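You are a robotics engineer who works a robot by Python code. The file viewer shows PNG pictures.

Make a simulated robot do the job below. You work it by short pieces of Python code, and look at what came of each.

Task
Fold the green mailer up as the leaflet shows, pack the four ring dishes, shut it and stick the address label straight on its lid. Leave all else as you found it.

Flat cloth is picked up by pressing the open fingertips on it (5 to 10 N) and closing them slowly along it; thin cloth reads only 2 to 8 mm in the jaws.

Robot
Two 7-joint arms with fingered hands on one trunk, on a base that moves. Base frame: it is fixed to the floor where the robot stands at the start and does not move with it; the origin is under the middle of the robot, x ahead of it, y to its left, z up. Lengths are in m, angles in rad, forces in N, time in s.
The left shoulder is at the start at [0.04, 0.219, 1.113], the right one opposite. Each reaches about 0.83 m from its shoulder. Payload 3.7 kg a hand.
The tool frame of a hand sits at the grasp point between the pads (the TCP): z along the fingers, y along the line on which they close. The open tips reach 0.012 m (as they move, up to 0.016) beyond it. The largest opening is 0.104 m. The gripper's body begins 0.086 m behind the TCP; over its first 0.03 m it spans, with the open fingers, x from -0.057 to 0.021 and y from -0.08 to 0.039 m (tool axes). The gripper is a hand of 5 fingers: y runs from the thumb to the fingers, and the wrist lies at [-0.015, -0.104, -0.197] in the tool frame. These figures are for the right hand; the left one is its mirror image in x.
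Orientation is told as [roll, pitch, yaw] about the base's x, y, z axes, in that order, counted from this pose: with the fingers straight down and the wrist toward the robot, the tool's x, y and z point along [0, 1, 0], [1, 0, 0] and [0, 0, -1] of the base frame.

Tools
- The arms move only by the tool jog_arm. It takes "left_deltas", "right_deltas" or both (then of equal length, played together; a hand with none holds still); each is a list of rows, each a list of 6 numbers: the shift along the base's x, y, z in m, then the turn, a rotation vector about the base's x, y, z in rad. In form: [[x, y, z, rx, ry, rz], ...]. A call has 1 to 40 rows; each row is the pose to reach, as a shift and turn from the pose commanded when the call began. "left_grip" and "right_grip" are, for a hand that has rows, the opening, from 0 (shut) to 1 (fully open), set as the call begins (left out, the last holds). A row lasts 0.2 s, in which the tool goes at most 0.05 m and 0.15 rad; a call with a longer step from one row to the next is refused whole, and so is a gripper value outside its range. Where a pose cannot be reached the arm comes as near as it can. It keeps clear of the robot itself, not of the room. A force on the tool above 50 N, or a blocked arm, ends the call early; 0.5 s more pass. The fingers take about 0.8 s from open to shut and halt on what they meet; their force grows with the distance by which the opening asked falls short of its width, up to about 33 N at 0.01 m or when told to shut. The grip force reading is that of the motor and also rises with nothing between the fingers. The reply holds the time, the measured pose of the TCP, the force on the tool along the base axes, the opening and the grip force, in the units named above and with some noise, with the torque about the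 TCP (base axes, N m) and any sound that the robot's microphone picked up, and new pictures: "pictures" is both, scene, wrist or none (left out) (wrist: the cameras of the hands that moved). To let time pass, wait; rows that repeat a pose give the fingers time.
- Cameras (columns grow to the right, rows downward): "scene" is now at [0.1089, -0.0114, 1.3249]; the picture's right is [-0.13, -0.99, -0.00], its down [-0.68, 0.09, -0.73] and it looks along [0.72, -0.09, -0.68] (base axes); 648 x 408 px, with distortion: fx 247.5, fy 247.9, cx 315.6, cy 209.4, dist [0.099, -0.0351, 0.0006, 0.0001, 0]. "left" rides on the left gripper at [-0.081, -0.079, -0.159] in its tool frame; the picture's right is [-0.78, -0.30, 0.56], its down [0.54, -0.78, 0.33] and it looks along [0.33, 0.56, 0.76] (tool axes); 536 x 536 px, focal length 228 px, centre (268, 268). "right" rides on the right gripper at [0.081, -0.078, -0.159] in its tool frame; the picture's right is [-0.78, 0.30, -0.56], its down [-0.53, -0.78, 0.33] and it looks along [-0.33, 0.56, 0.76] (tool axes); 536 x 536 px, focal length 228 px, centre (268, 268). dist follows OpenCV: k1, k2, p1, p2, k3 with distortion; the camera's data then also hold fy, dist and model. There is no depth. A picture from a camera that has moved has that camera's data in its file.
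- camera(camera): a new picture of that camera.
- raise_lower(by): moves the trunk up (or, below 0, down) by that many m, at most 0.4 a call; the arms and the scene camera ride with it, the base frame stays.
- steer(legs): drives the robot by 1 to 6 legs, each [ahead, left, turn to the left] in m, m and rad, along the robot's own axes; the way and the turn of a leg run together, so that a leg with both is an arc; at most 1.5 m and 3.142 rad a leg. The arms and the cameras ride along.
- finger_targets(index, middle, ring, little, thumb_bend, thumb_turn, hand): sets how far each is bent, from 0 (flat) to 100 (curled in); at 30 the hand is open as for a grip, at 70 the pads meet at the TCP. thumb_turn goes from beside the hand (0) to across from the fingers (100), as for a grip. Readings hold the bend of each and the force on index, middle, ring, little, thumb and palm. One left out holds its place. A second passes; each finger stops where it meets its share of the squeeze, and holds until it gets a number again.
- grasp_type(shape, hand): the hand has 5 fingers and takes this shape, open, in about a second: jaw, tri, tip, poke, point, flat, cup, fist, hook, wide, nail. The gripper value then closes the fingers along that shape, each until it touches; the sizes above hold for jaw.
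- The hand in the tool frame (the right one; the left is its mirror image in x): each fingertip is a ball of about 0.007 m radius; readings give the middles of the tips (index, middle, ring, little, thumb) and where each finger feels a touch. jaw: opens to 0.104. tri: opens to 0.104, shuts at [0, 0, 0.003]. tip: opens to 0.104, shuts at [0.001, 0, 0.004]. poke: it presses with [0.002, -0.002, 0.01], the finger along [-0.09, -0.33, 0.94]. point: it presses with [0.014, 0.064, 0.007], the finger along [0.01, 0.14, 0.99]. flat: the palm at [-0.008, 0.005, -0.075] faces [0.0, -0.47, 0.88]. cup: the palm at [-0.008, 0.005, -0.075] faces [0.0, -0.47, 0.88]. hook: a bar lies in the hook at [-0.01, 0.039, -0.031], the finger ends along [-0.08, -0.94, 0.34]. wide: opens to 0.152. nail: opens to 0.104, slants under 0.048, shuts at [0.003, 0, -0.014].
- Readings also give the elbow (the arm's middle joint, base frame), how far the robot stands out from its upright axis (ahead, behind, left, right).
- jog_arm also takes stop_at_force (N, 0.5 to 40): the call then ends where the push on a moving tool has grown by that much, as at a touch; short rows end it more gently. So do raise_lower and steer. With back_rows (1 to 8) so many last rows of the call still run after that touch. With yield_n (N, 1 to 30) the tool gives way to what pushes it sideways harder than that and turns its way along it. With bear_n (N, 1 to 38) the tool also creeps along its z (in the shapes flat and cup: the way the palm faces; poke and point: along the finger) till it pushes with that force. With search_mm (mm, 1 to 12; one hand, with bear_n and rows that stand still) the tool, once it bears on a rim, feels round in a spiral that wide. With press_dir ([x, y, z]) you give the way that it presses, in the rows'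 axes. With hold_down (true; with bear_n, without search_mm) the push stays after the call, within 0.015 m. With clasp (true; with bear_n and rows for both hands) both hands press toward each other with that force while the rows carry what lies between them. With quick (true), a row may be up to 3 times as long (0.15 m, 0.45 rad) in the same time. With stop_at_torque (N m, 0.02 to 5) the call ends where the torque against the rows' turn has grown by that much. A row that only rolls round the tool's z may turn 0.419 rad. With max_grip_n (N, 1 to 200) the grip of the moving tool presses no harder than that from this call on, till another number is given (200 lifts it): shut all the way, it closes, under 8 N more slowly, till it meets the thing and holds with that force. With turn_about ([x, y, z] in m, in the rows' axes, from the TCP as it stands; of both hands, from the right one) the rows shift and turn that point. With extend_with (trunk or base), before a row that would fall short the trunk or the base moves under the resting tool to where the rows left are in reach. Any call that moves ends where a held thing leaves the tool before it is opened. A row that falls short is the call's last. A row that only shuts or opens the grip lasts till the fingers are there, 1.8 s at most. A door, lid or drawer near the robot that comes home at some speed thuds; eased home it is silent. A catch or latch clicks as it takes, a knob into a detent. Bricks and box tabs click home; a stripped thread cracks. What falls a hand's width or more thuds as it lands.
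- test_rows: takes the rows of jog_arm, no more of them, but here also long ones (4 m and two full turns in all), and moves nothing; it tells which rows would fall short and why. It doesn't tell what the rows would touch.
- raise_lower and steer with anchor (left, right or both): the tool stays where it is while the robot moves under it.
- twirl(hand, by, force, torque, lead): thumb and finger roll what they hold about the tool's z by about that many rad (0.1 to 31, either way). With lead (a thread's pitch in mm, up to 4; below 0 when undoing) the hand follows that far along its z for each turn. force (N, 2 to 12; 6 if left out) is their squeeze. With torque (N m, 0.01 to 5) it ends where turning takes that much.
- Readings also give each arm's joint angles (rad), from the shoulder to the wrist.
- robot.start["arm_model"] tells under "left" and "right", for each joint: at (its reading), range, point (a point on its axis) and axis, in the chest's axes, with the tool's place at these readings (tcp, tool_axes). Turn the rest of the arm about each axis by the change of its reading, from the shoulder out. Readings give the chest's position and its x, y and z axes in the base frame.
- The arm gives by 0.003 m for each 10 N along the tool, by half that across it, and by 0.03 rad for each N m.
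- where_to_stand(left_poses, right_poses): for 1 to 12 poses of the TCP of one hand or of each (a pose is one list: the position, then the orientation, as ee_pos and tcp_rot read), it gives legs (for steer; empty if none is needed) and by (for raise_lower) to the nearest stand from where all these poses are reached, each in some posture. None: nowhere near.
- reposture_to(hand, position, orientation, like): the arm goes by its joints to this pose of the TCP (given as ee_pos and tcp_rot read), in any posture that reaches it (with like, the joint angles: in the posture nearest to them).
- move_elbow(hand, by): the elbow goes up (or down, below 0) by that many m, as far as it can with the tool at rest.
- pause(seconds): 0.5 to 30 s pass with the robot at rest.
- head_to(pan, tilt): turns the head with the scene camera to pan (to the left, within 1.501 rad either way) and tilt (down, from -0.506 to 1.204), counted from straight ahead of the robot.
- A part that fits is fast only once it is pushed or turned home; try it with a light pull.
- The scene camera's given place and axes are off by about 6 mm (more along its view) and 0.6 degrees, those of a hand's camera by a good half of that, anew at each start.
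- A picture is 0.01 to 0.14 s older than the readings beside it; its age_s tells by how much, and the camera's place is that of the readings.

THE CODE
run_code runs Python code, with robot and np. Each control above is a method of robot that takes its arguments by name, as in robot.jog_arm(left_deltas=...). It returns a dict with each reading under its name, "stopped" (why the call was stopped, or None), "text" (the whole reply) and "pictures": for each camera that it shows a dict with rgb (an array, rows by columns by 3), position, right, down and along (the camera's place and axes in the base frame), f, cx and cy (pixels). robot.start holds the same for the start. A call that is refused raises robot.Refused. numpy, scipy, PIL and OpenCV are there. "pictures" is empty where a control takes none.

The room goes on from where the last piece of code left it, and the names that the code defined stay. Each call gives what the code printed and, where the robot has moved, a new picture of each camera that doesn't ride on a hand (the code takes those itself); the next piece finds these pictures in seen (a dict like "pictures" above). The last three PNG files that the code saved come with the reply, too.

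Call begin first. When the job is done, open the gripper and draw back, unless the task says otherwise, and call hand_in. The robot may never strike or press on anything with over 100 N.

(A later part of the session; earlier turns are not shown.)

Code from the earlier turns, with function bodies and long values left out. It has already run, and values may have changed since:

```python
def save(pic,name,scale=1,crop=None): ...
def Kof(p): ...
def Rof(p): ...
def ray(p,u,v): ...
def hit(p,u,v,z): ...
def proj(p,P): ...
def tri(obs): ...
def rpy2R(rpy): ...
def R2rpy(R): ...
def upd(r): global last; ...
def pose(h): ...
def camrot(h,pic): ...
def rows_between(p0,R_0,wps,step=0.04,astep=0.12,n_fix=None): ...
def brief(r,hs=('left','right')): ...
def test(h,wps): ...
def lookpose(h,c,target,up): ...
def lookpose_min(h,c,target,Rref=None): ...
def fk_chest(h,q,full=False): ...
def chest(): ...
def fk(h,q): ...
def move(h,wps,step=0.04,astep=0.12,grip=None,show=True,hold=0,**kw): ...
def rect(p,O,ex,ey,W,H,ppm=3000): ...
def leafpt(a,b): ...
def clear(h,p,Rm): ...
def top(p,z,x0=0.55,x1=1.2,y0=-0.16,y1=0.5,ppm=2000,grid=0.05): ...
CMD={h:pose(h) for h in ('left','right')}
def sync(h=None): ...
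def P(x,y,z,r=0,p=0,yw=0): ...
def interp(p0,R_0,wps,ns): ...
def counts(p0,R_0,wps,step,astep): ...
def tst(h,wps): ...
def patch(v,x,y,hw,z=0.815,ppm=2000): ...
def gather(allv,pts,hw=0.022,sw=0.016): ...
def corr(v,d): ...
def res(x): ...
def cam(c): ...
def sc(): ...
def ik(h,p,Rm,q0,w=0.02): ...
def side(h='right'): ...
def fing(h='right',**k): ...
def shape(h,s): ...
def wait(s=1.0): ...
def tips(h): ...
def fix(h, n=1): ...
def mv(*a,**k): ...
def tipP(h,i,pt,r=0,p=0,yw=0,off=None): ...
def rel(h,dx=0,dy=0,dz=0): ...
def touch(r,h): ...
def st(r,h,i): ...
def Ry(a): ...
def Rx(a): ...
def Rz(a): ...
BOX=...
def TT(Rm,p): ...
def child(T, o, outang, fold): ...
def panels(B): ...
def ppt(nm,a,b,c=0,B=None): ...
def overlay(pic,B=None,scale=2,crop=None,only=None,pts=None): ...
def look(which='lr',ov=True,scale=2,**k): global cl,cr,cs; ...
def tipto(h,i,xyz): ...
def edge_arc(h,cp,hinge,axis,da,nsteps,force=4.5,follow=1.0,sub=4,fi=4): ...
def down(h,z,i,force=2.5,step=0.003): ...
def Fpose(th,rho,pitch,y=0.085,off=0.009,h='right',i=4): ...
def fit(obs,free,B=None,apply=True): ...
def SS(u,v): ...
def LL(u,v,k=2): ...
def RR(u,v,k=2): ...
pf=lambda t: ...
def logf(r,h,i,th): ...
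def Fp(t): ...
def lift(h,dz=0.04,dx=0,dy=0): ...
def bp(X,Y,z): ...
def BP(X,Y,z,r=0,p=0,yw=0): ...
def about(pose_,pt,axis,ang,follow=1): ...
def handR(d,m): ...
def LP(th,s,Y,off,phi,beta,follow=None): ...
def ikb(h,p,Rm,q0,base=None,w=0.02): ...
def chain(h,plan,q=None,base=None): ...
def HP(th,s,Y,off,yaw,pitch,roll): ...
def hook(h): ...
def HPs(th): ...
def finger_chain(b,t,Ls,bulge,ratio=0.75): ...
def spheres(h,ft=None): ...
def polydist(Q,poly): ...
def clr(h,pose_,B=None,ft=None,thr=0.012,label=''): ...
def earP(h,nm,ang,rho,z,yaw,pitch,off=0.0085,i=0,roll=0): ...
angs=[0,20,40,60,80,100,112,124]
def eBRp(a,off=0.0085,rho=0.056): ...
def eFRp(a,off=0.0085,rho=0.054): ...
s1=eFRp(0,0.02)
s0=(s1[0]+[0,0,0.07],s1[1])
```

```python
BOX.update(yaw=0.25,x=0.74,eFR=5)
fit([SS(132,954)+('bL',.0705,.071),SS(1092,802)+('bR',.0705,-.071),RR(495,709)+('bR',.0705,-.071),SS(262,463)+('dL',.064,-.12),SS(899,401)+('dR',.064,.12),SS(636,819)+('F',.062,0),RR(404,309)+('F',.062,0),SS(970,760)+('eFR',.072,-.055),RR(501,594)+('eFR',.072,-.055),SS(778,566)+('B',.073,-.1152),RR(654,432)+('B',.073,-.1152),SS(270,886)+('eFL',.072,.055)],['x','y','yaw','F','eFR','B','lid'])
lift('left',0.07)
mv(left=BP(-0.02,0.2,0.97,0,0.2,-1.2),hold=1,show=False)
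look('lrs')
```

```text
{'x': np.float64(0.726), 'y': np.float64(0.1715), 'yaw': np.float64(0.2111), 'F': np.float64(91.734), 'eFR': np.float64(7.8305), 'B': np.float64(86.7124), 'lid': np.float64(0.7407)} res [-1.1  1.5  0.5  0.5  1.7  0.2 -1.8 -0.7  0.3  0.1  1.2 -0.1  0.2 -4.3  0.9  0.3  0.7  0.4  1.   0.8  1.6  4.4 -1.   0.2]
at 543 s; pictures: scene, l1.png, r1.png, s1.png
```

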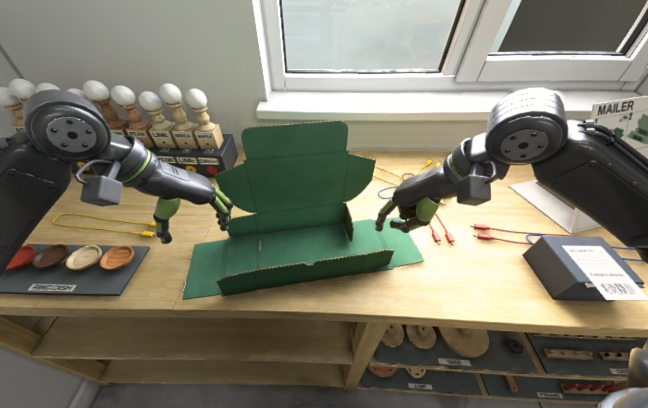

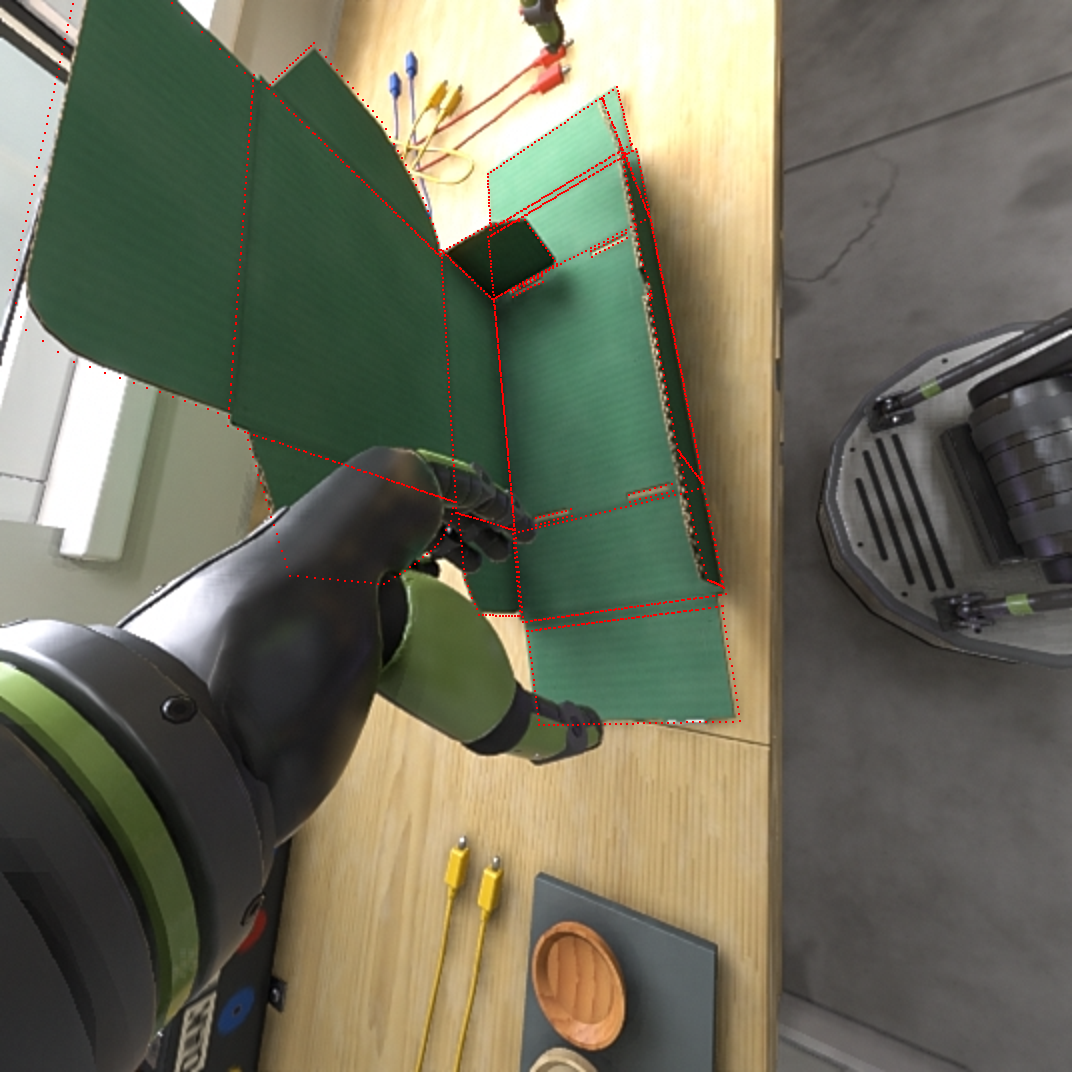

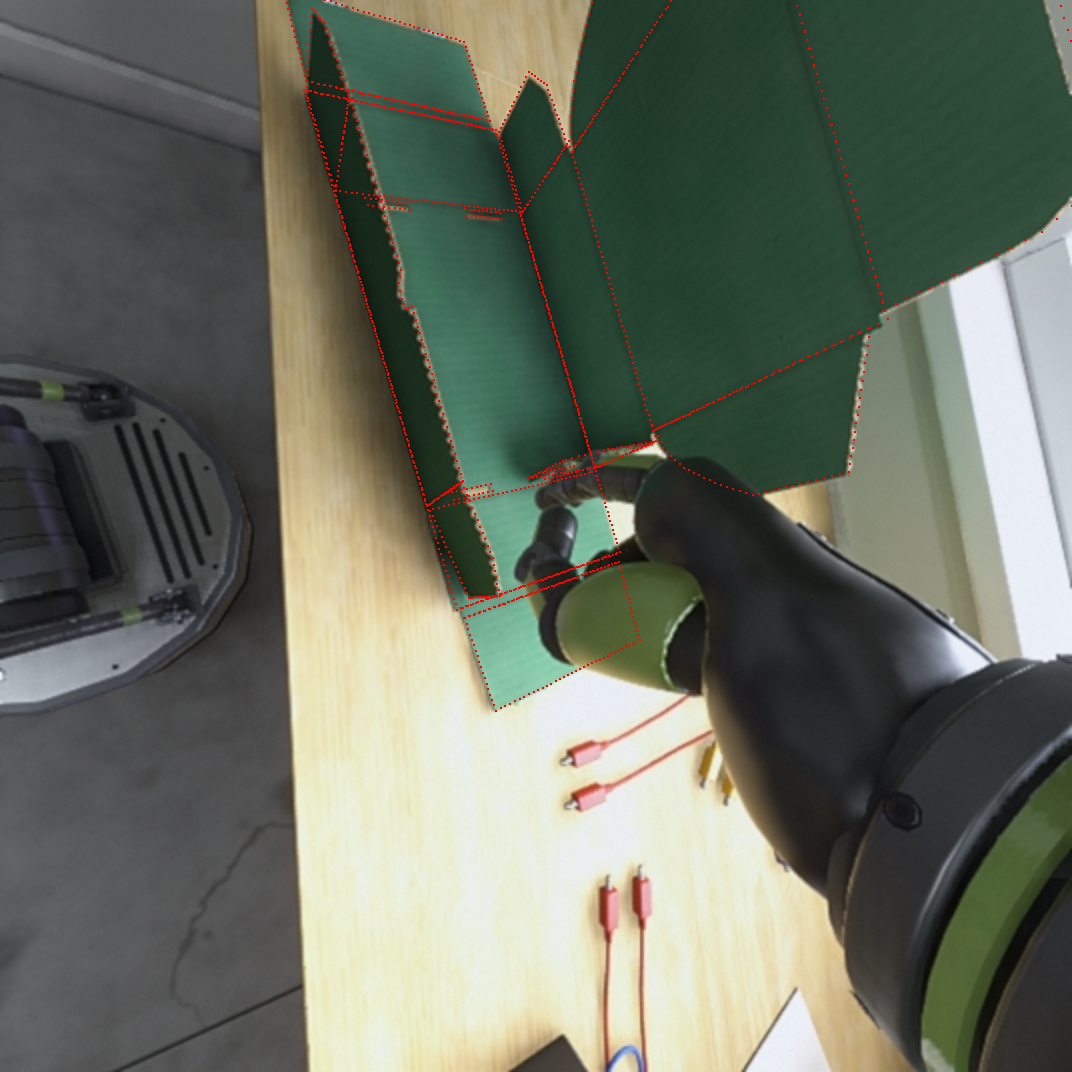

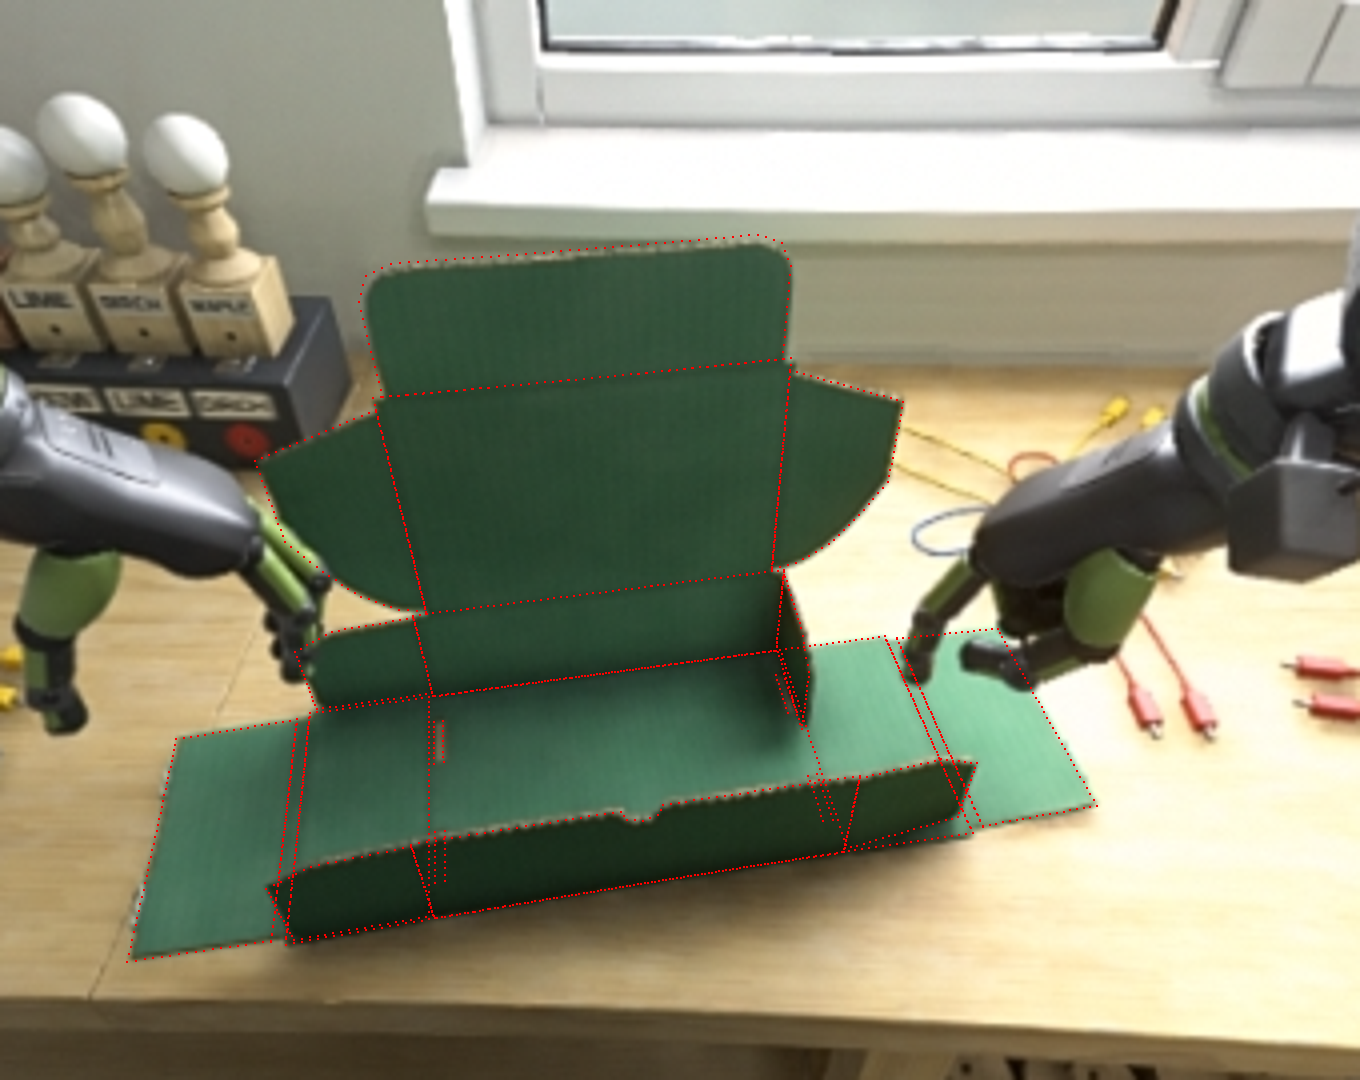

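```python
hp=BP(-0.012,0.035,0.86,0,-0.025,-1.57);clr('left',BP(-0.012,0.035,0.833,0,-0.025,-1.57),thr=0.02)
mv(left=[BP(-0.015,0.035,0.95,0,-0.025,-1.57),hp],lg=1.0,hold=2,show=False);fix('left')
down('left',0.815,1,3)
r=mv(left=CMD['left'],hold=8,bear_n=17,hold_down=True);st(r,'left',4)
s1=eFRp(5,0.02);s0=(s1[0]+[0,0,0.07],s1[1])
mv(right=s0,hold=1,show=False);fix('right');mv(right=s1,step=0.01,stop_at_force=3)
for aa in ([8,18,28],[38,48]):
    r=mv(right=[eFRp(a) for a in aa],step=0.005,astep=0.05,hold=2,show=False);logf(r,'right',0,aa[-1])
BOX['eFR']=48;look('lr')
```

```text
['base-th3 -1', 'base-mid3 -0', 'base-idx3 1', 'table-th3 3']
  tip [0.7288 0.1465 0.8319] [0.0, 0.4, 0.0, 0.0, 0.6, 0.0] ['left_touch: [-, [0.0082, 0.0618, 0.0114], -, -, [0.0004, -0.0604, 0.0085]]']
t=550.9 stopped=None
 left p=[0.7061 0.2024 0.8335] rpy=[ 0.007 -0.031 -1.355] F=[-3.2  4.3 16.8] w=0.0950
  tip [0.6932 0.2591 0.8304] [0.0, 8.8, 0.0, 0.0, 8.5, 0.0] ['left_touch: [-, [0.0075, 0.0614, 0.0118], -, -, [-0.0041, -0.0655, 0.0075]]']
t=558.9 stopped=None
 right p=[ 0.6868 -0.0803  0.8723] rpy=[-0.004  0.051  1.578] F=[0.4 0.5 0.3] w=0.0960
28 F [-0.4 -0.6 -0.4] tip [ 0.7042 -0.0072  0.8688] [0.9, 0.0, 0.1, 0.1, 0.1, 0.1] ['right_touch: [[0.0088, 0.0666, 0.0005], -, -, -, -]'] None
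48 F [-0.8 -1.4 -0.9] tip [0.7235 0.0164 0.8697] [1.6, 0.1, 0.1, 0.1, 0.1, 0.0] ['right_touch: [[0.0045, 0.0764, 0.0023], -, -, -, -]'] None
at 565 s; pictures: scene, l1.png, r1.png
```

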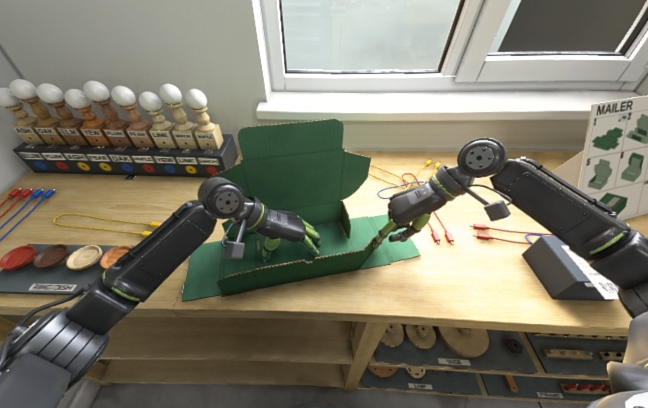

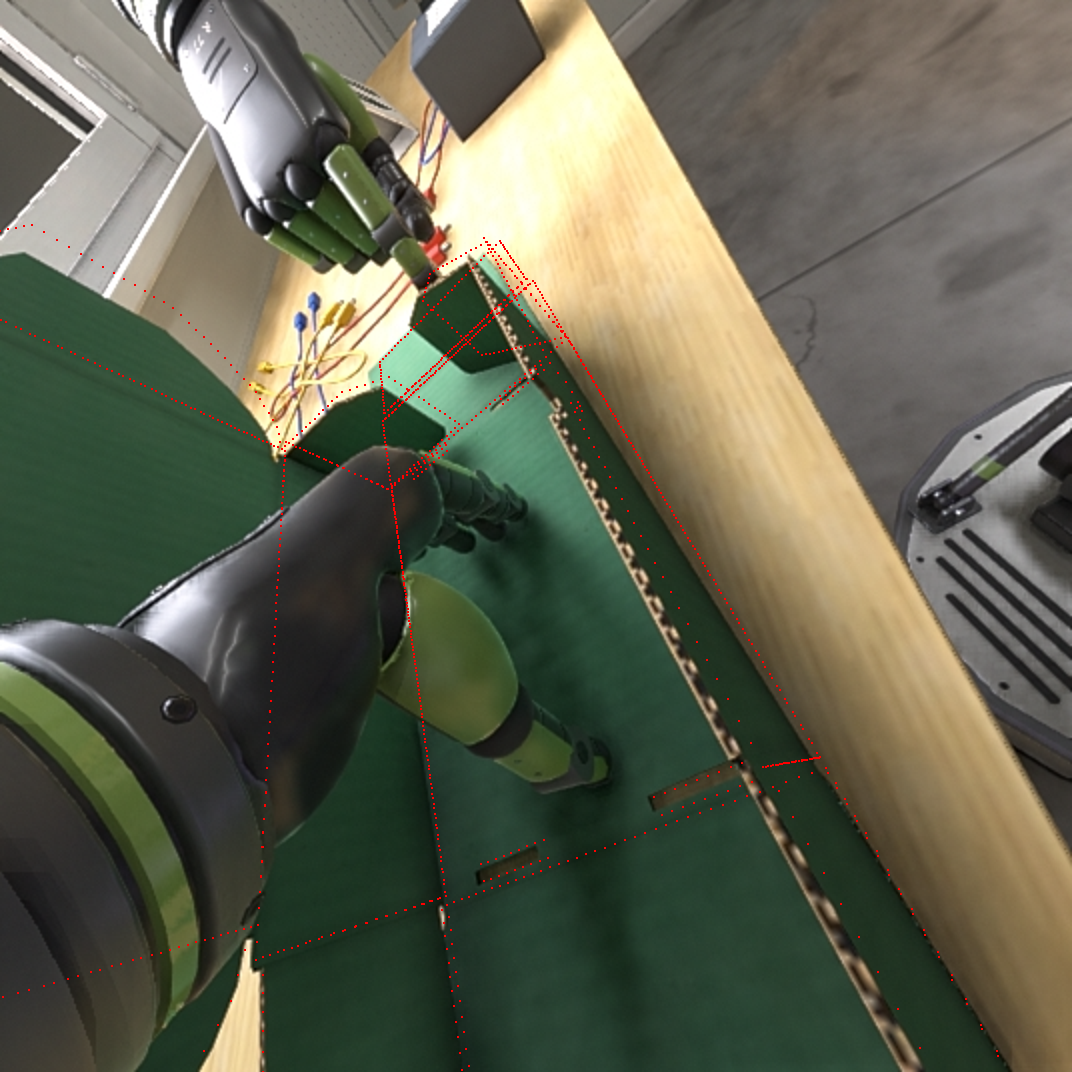

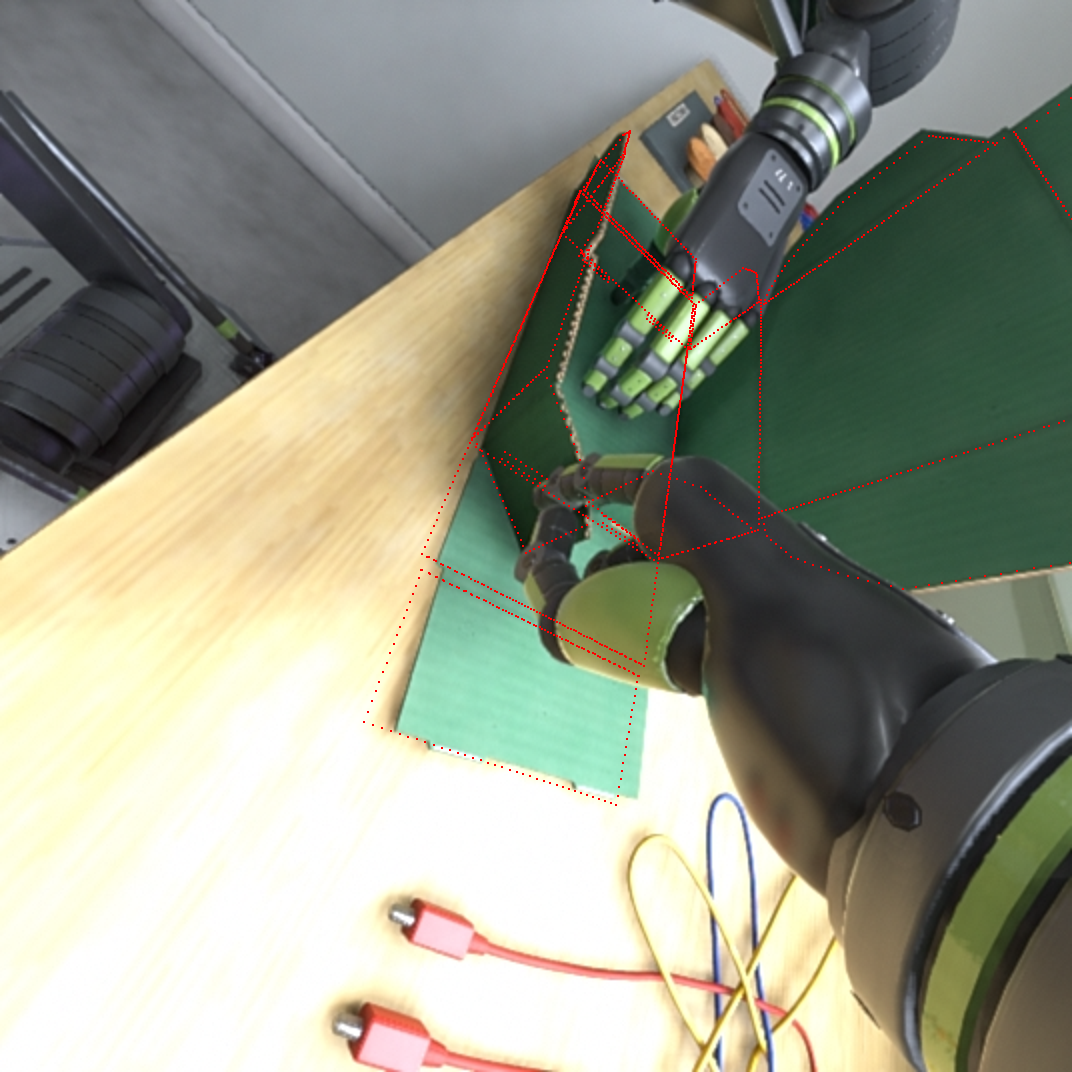

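```python
fit([RR(397,731)+('bR',.0705,-.071),RR(638,798)+('bR',.0705,.071),LL(442,916)+('base',.077,.118),LL(252,940)+('B',.073,.1152),LL(277,459)+('B',.073,-.1152),RR(558,388)+('F',.073,.1152),LL(472,258)+('F',.073,.1152)],['x','y','yaw','F','B'])
for aa in ([58,68,78],[88,98,108],[116,124]):
    r=mv(right=[eFRp(a) for a in aa],step=0.005,astep=0.05,hold=2,show=False);logf(r,'right',0,aa[-1])
BOX['eFR']=124;look('lr')
```

```text
{'x': np.float64(0.7344), 'y': np.float64(0.1717), 'yaw': np.float64(0.2331), 'F': np.float64(91.1268), 'B': np.float64(90.4156)} res [-2.3  4.5 -1.3  6.3 -2.3 -3.8  0.9 10.4  1.2 -5.6  2.1 -1.5 -2.6 -3.4]
78 F [ 0.1 -1.5 -0.3] tip [0.7385 0.0266 0.8654] [0.9, 0.0, 0.0, 0.1, 0.1, 0.1] ['right_touch: [[0.0112, 0.0698, -0.0041], -, -, -, -]'] None
108 F [ 0.8 -0.8  1. ] tip [0.7346 0.0633 0.8665] [0.8, 0.1, 0.0, 0.0, 0.1, 0.0] ['right_touch: [[0.0187, 0.0699, -0.0026], -, -, -, -]'] None
124 F [0.3 0.  1. ] tip [0.7285 0.0762 0.8694] [0.8, 0.0, 0.0, 0.0, 0.0, 0.1] ['right_touch: [[0.0186, 0.0688, -0.0032], -, -, -, -]'] None
at 576 s; pictures: scene, l1.png, r1.png
```

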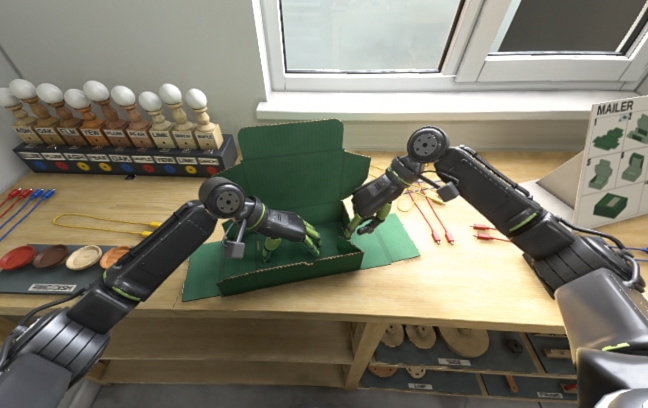

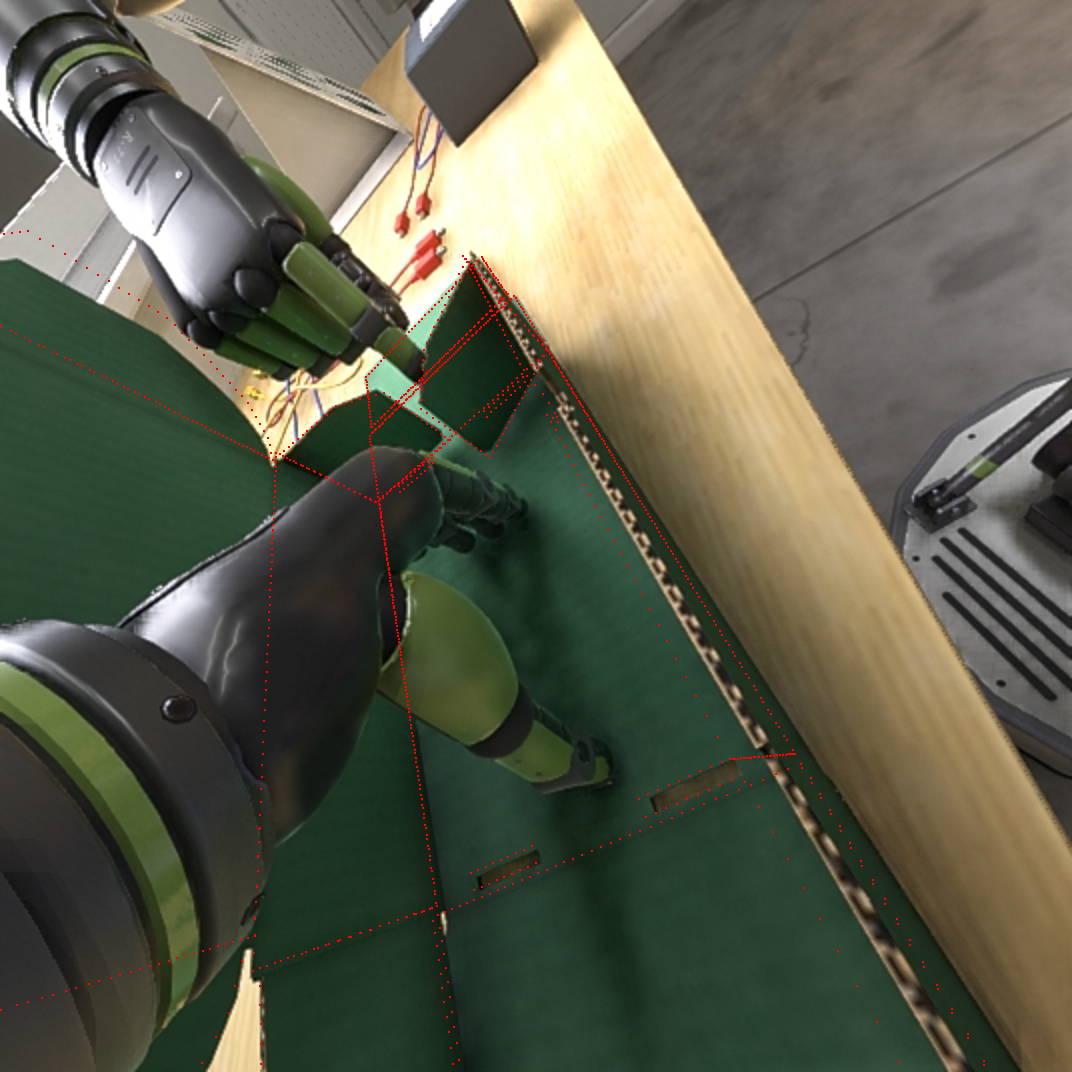

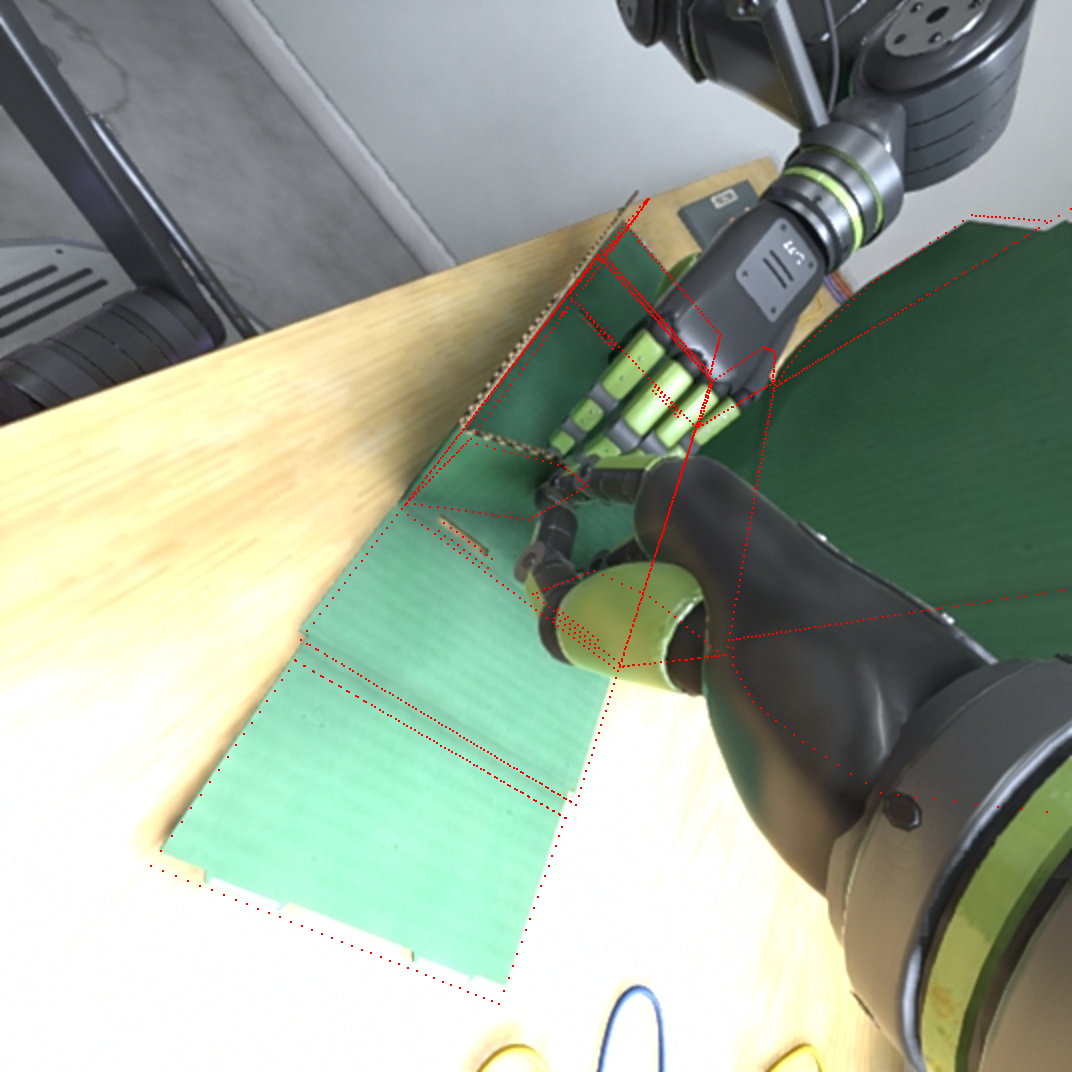

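```python
mv(right=eFRp(130),step=0.005,hold=5,show=False)
mv(right=[eFRp(a) for a in (118,106,94,80)],step=0.008,astep=0.06,show=False)
mv(right=[rel('right',0,-0.01,0.0),rel('right',0,-0.03,0.08)],step=0.02,show=False)
lift('left',0.10)
mv(right=BP(-0.04,-0.2,0.97,0,0.25,1.0),left=BP(-0.04,0.2,0.97,0,0.25,-1.0),hold=1,show=False)
shape('right','jaw');shape('left','point');wait(1.5)
BOX.update(eFR=92,x=0.732,y=0.176,B=88)
look('lrs')
```

```text
right jaw [[0.0056, 0.058, 0.0024], [-0.0113, 0.0549, 0.0038], [-0.0265, 0.0496, 0.0022], [-0.0429, 0.048, -0.0143], [0.0008, -0.0579, 0.0027]] [31.0, 33.0, 37.0, 40.0, 36.0, 97.0]
left point [[-0.0138, 0.0635, 0.0003], [0.0099, -0.0079, -0.052], [0.0249, -0.01, -0.0598], [0.0378, -0.0094, -0.063], [-0.0187, 0.0331, -0.0272]] [28.0, 96.0, 98.0, 97.0, 97.0, 57.0]
at 594 s; pictures: scene, l1.png, r1.png, s1.png
```

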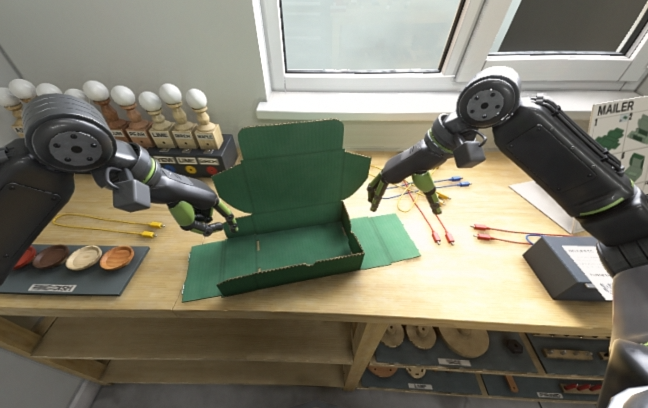

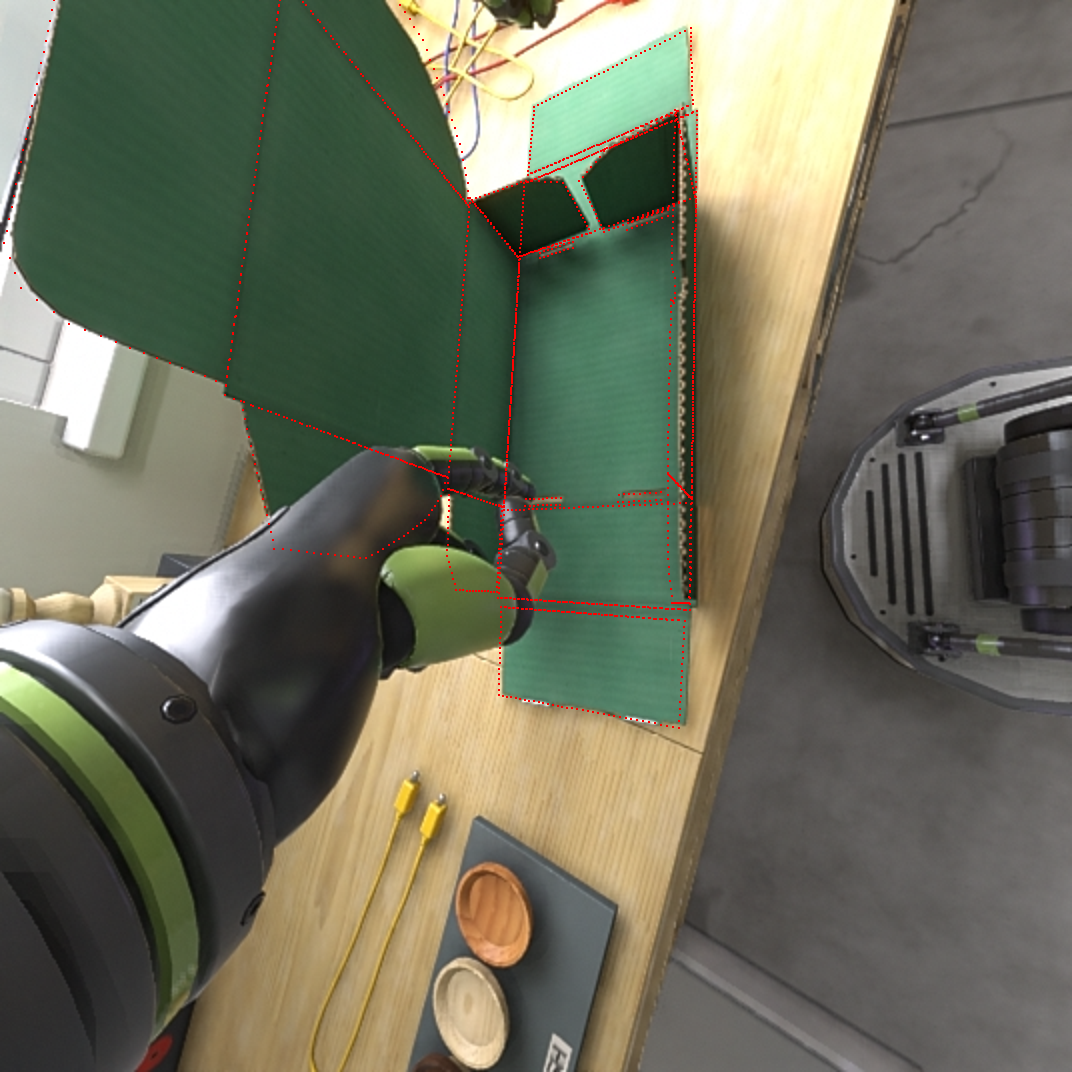

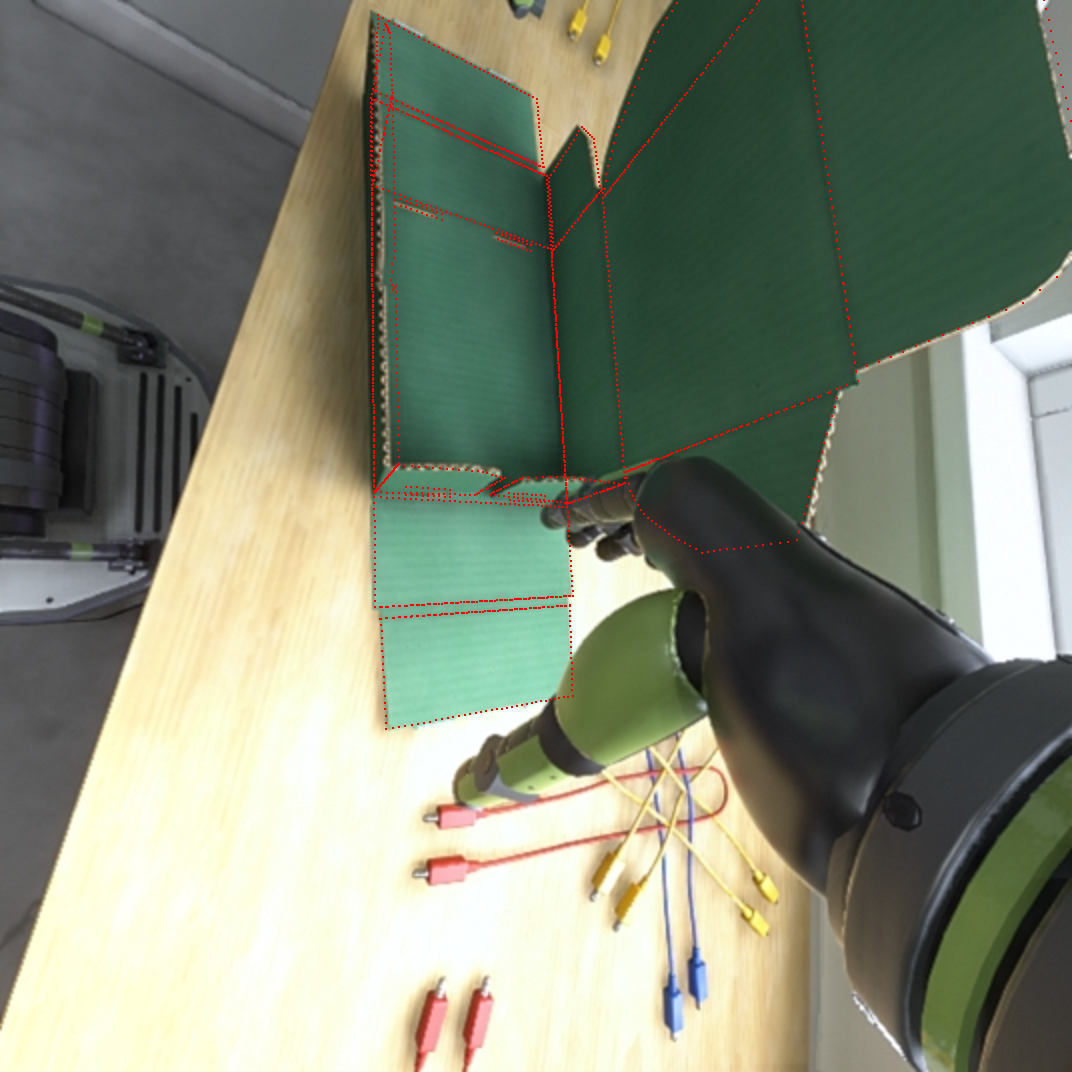

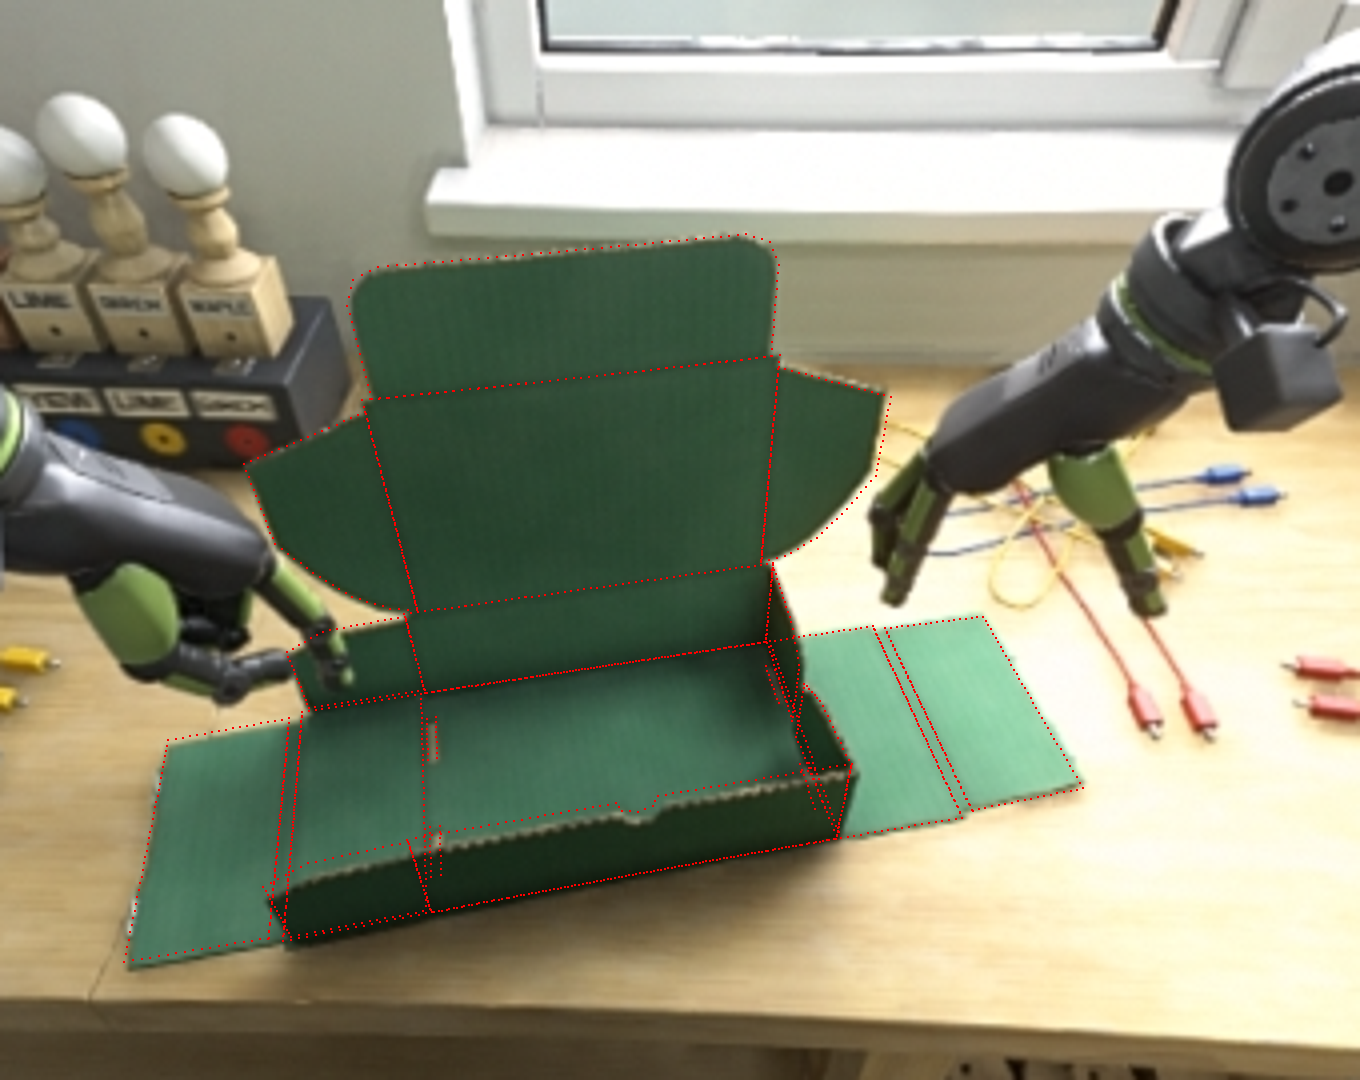

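```python
BOX.update(F=88.5,x=0.7305,y=0.1755,yaw=0.238)
clr('right',BP(-0.012,-0.022,0.833,0,-0.025,1.57),thr=0.02)
mv(right=[BP(-0.015,-0.022,0.96,0,-0.025,1.57),BP(-0.012,-0.022,0.86,0,-0.025,1.57)],rg=1.0,hold=2,show=False);fix('right')
down('right',0.815,1,3)
r=mv(right=CMD['right'],hold=8,bear_n=19,hold_down=True);st(r,'right',4)
def eBLp(a,off=0.0085,rho=0.056): return earP('left','eBL',a,rho,0.042,-(1.5-0.5*np.clip(a,0,124)/124),-0.35,off)
def eFLp(a,off=0.0085,rho=0.054): return earP('left','eFL',a,rho,0.047,-(1.35+0.2*np.clip(a,0,124)/124),0.05,off)
for a in (0,60,126): clr('left',eBLp(a),dict(BOX,eBL=a),label=a)
s0=eBLp(0,0.018,0.11);s1=eBLp(0,0.018)
tst('left',[(s0[0]+[0,0,0.08],s0[1]),s0,s1]+[eBLp(a) for a in angs])
chain('left',[s0,eBLp(60),eBLp(124)])
```

```text
['base-th3 0', 'base-mid3 1', 'base-idx3 2', 'table-th3 4']
  tip [0.7228 0.2115 0.8308] [0.0, 0.7, 0.0, 0.0, 0.2, 0.0] ['right_touch: [-, [-0.0105, 0.0627, 0.0118], -, -, -]']
t=606.5 stopped=None
 right p=[0.7263 0.1509 0.8329] rpy=[-0.011 -0.033  1.808] F=[-1.  -5.6 19.8] w=0.0951
  tip [0.7392 0.094  0.829 ] [0.1, 13.7, 0.0, 0.1, 6.3, 0.0] ['right_touch: [-, [-0.0079, 0.0627, 0.0121], -, -, [0.0023, -0.0622, 0.0069]]']
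0 ['eBL-idx2 -1', 'eBL-idx3 -0']
60 ['eBL-idx3 0', 'eBL-idx2 5']
126 ['eBL-idx3 0', 'eBL-idx2 7']
every row is in reach
[ 0.97  0.49 -0.48  0.79  1.66 -1.6  -1.49] 0.0 0.0 elbow [0.45 0.54 0.98] wrist [0.73  0.64  0.991]
[ 0.53  0.59 -0.35  1.62  1.5  -1.28 -0.9 ] 0.0 0.0 elbow [0.36 0.55 0.91] wrist [0.635 0.536 0.993]
[ 0.38  0.47 -0.36  1.93  1.06 -1.16 -0.45] 0.0 0.0 elbow [0.34 0.51 0.87] wrist [0.593 0.446 0.994]
at 607 s; pictures: scene
```

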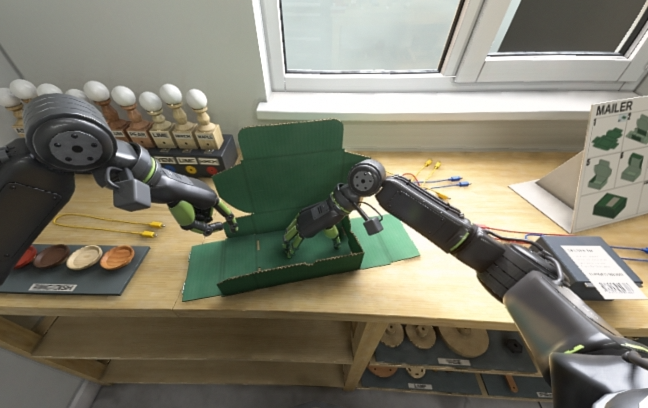

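```python
r=mv(left=[BP(-0.02,0.29,0.95,0,-0.1,-1.3),(s0[0]+[0,0,0.06],s0[1]),s0],hold=1);print(r['left_elbow']);fix('left')
mv(left=s1,step=0.01,stop_at_force=3)
for aa in ([0,10,20,30],[40,50,60],[70,80,90],[100,108,116,124]):
    r=mv(left=[eBLp(a) for a in aa],step=0.005,astep=0.05,hold=2,show=False);logf(r,'left',0,aa[-1])
BOX['eBL']=126;look('lr')
```

```text
t=612.3 stopped=None
 left p=[0.7653 0.4766 0.8452] rpy=[ 0.005 -0.354 -1.269] F=[0.1 0.  0.2] w=0.0000
[0.4514, 0.5501, 0.982]
t=616.8 stopped=None
 left p=[0.7798 0.4231 0.841 ] rpy=[ 0.008 -0.347 -1.261] F=[0.  0.2 0. ] w=0.0000
30 F [ 0.1  1.1 -0.8] tip [0.7462 0.352  0.8626] [0.9, 0.1, 0.0, 0.0, 0.1, 0.0] ['left_touch: [[-0.0187, 0.0661, 0.0028], -, -, -, -]'] None
60 F [ 0.3  1.3 -0.1] tip [0.7281 0.3286 0.8636] [1.0, 0.0, 0.0, 0.0, 0.1, 0.1] ['left_touch: [[-0.0189, 0.0665, 0.0053], -, -, -, -]'] None
90 F [0.2 0.5 0.4] tip [0.7247 0.2998 0.8659] [0.6, 0.1, 0.0, 0.0, 0.0, 0.0] ['left_touch: [[-0.0187, 0.0687, 0.0049], -, -, -, -]'] None
124 F [-0.9  0.7 -0.5] tip [0.7366 0.2685 0.8643] [1.0, 0.0, 0.1, 0.0, 0.1, 0.0] ['left_touch: [[-0.0104, 0.0693, 0.0057], -, -, -, -]'] None
at 630 s; pictures: scene, l1.png, r1.png
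```

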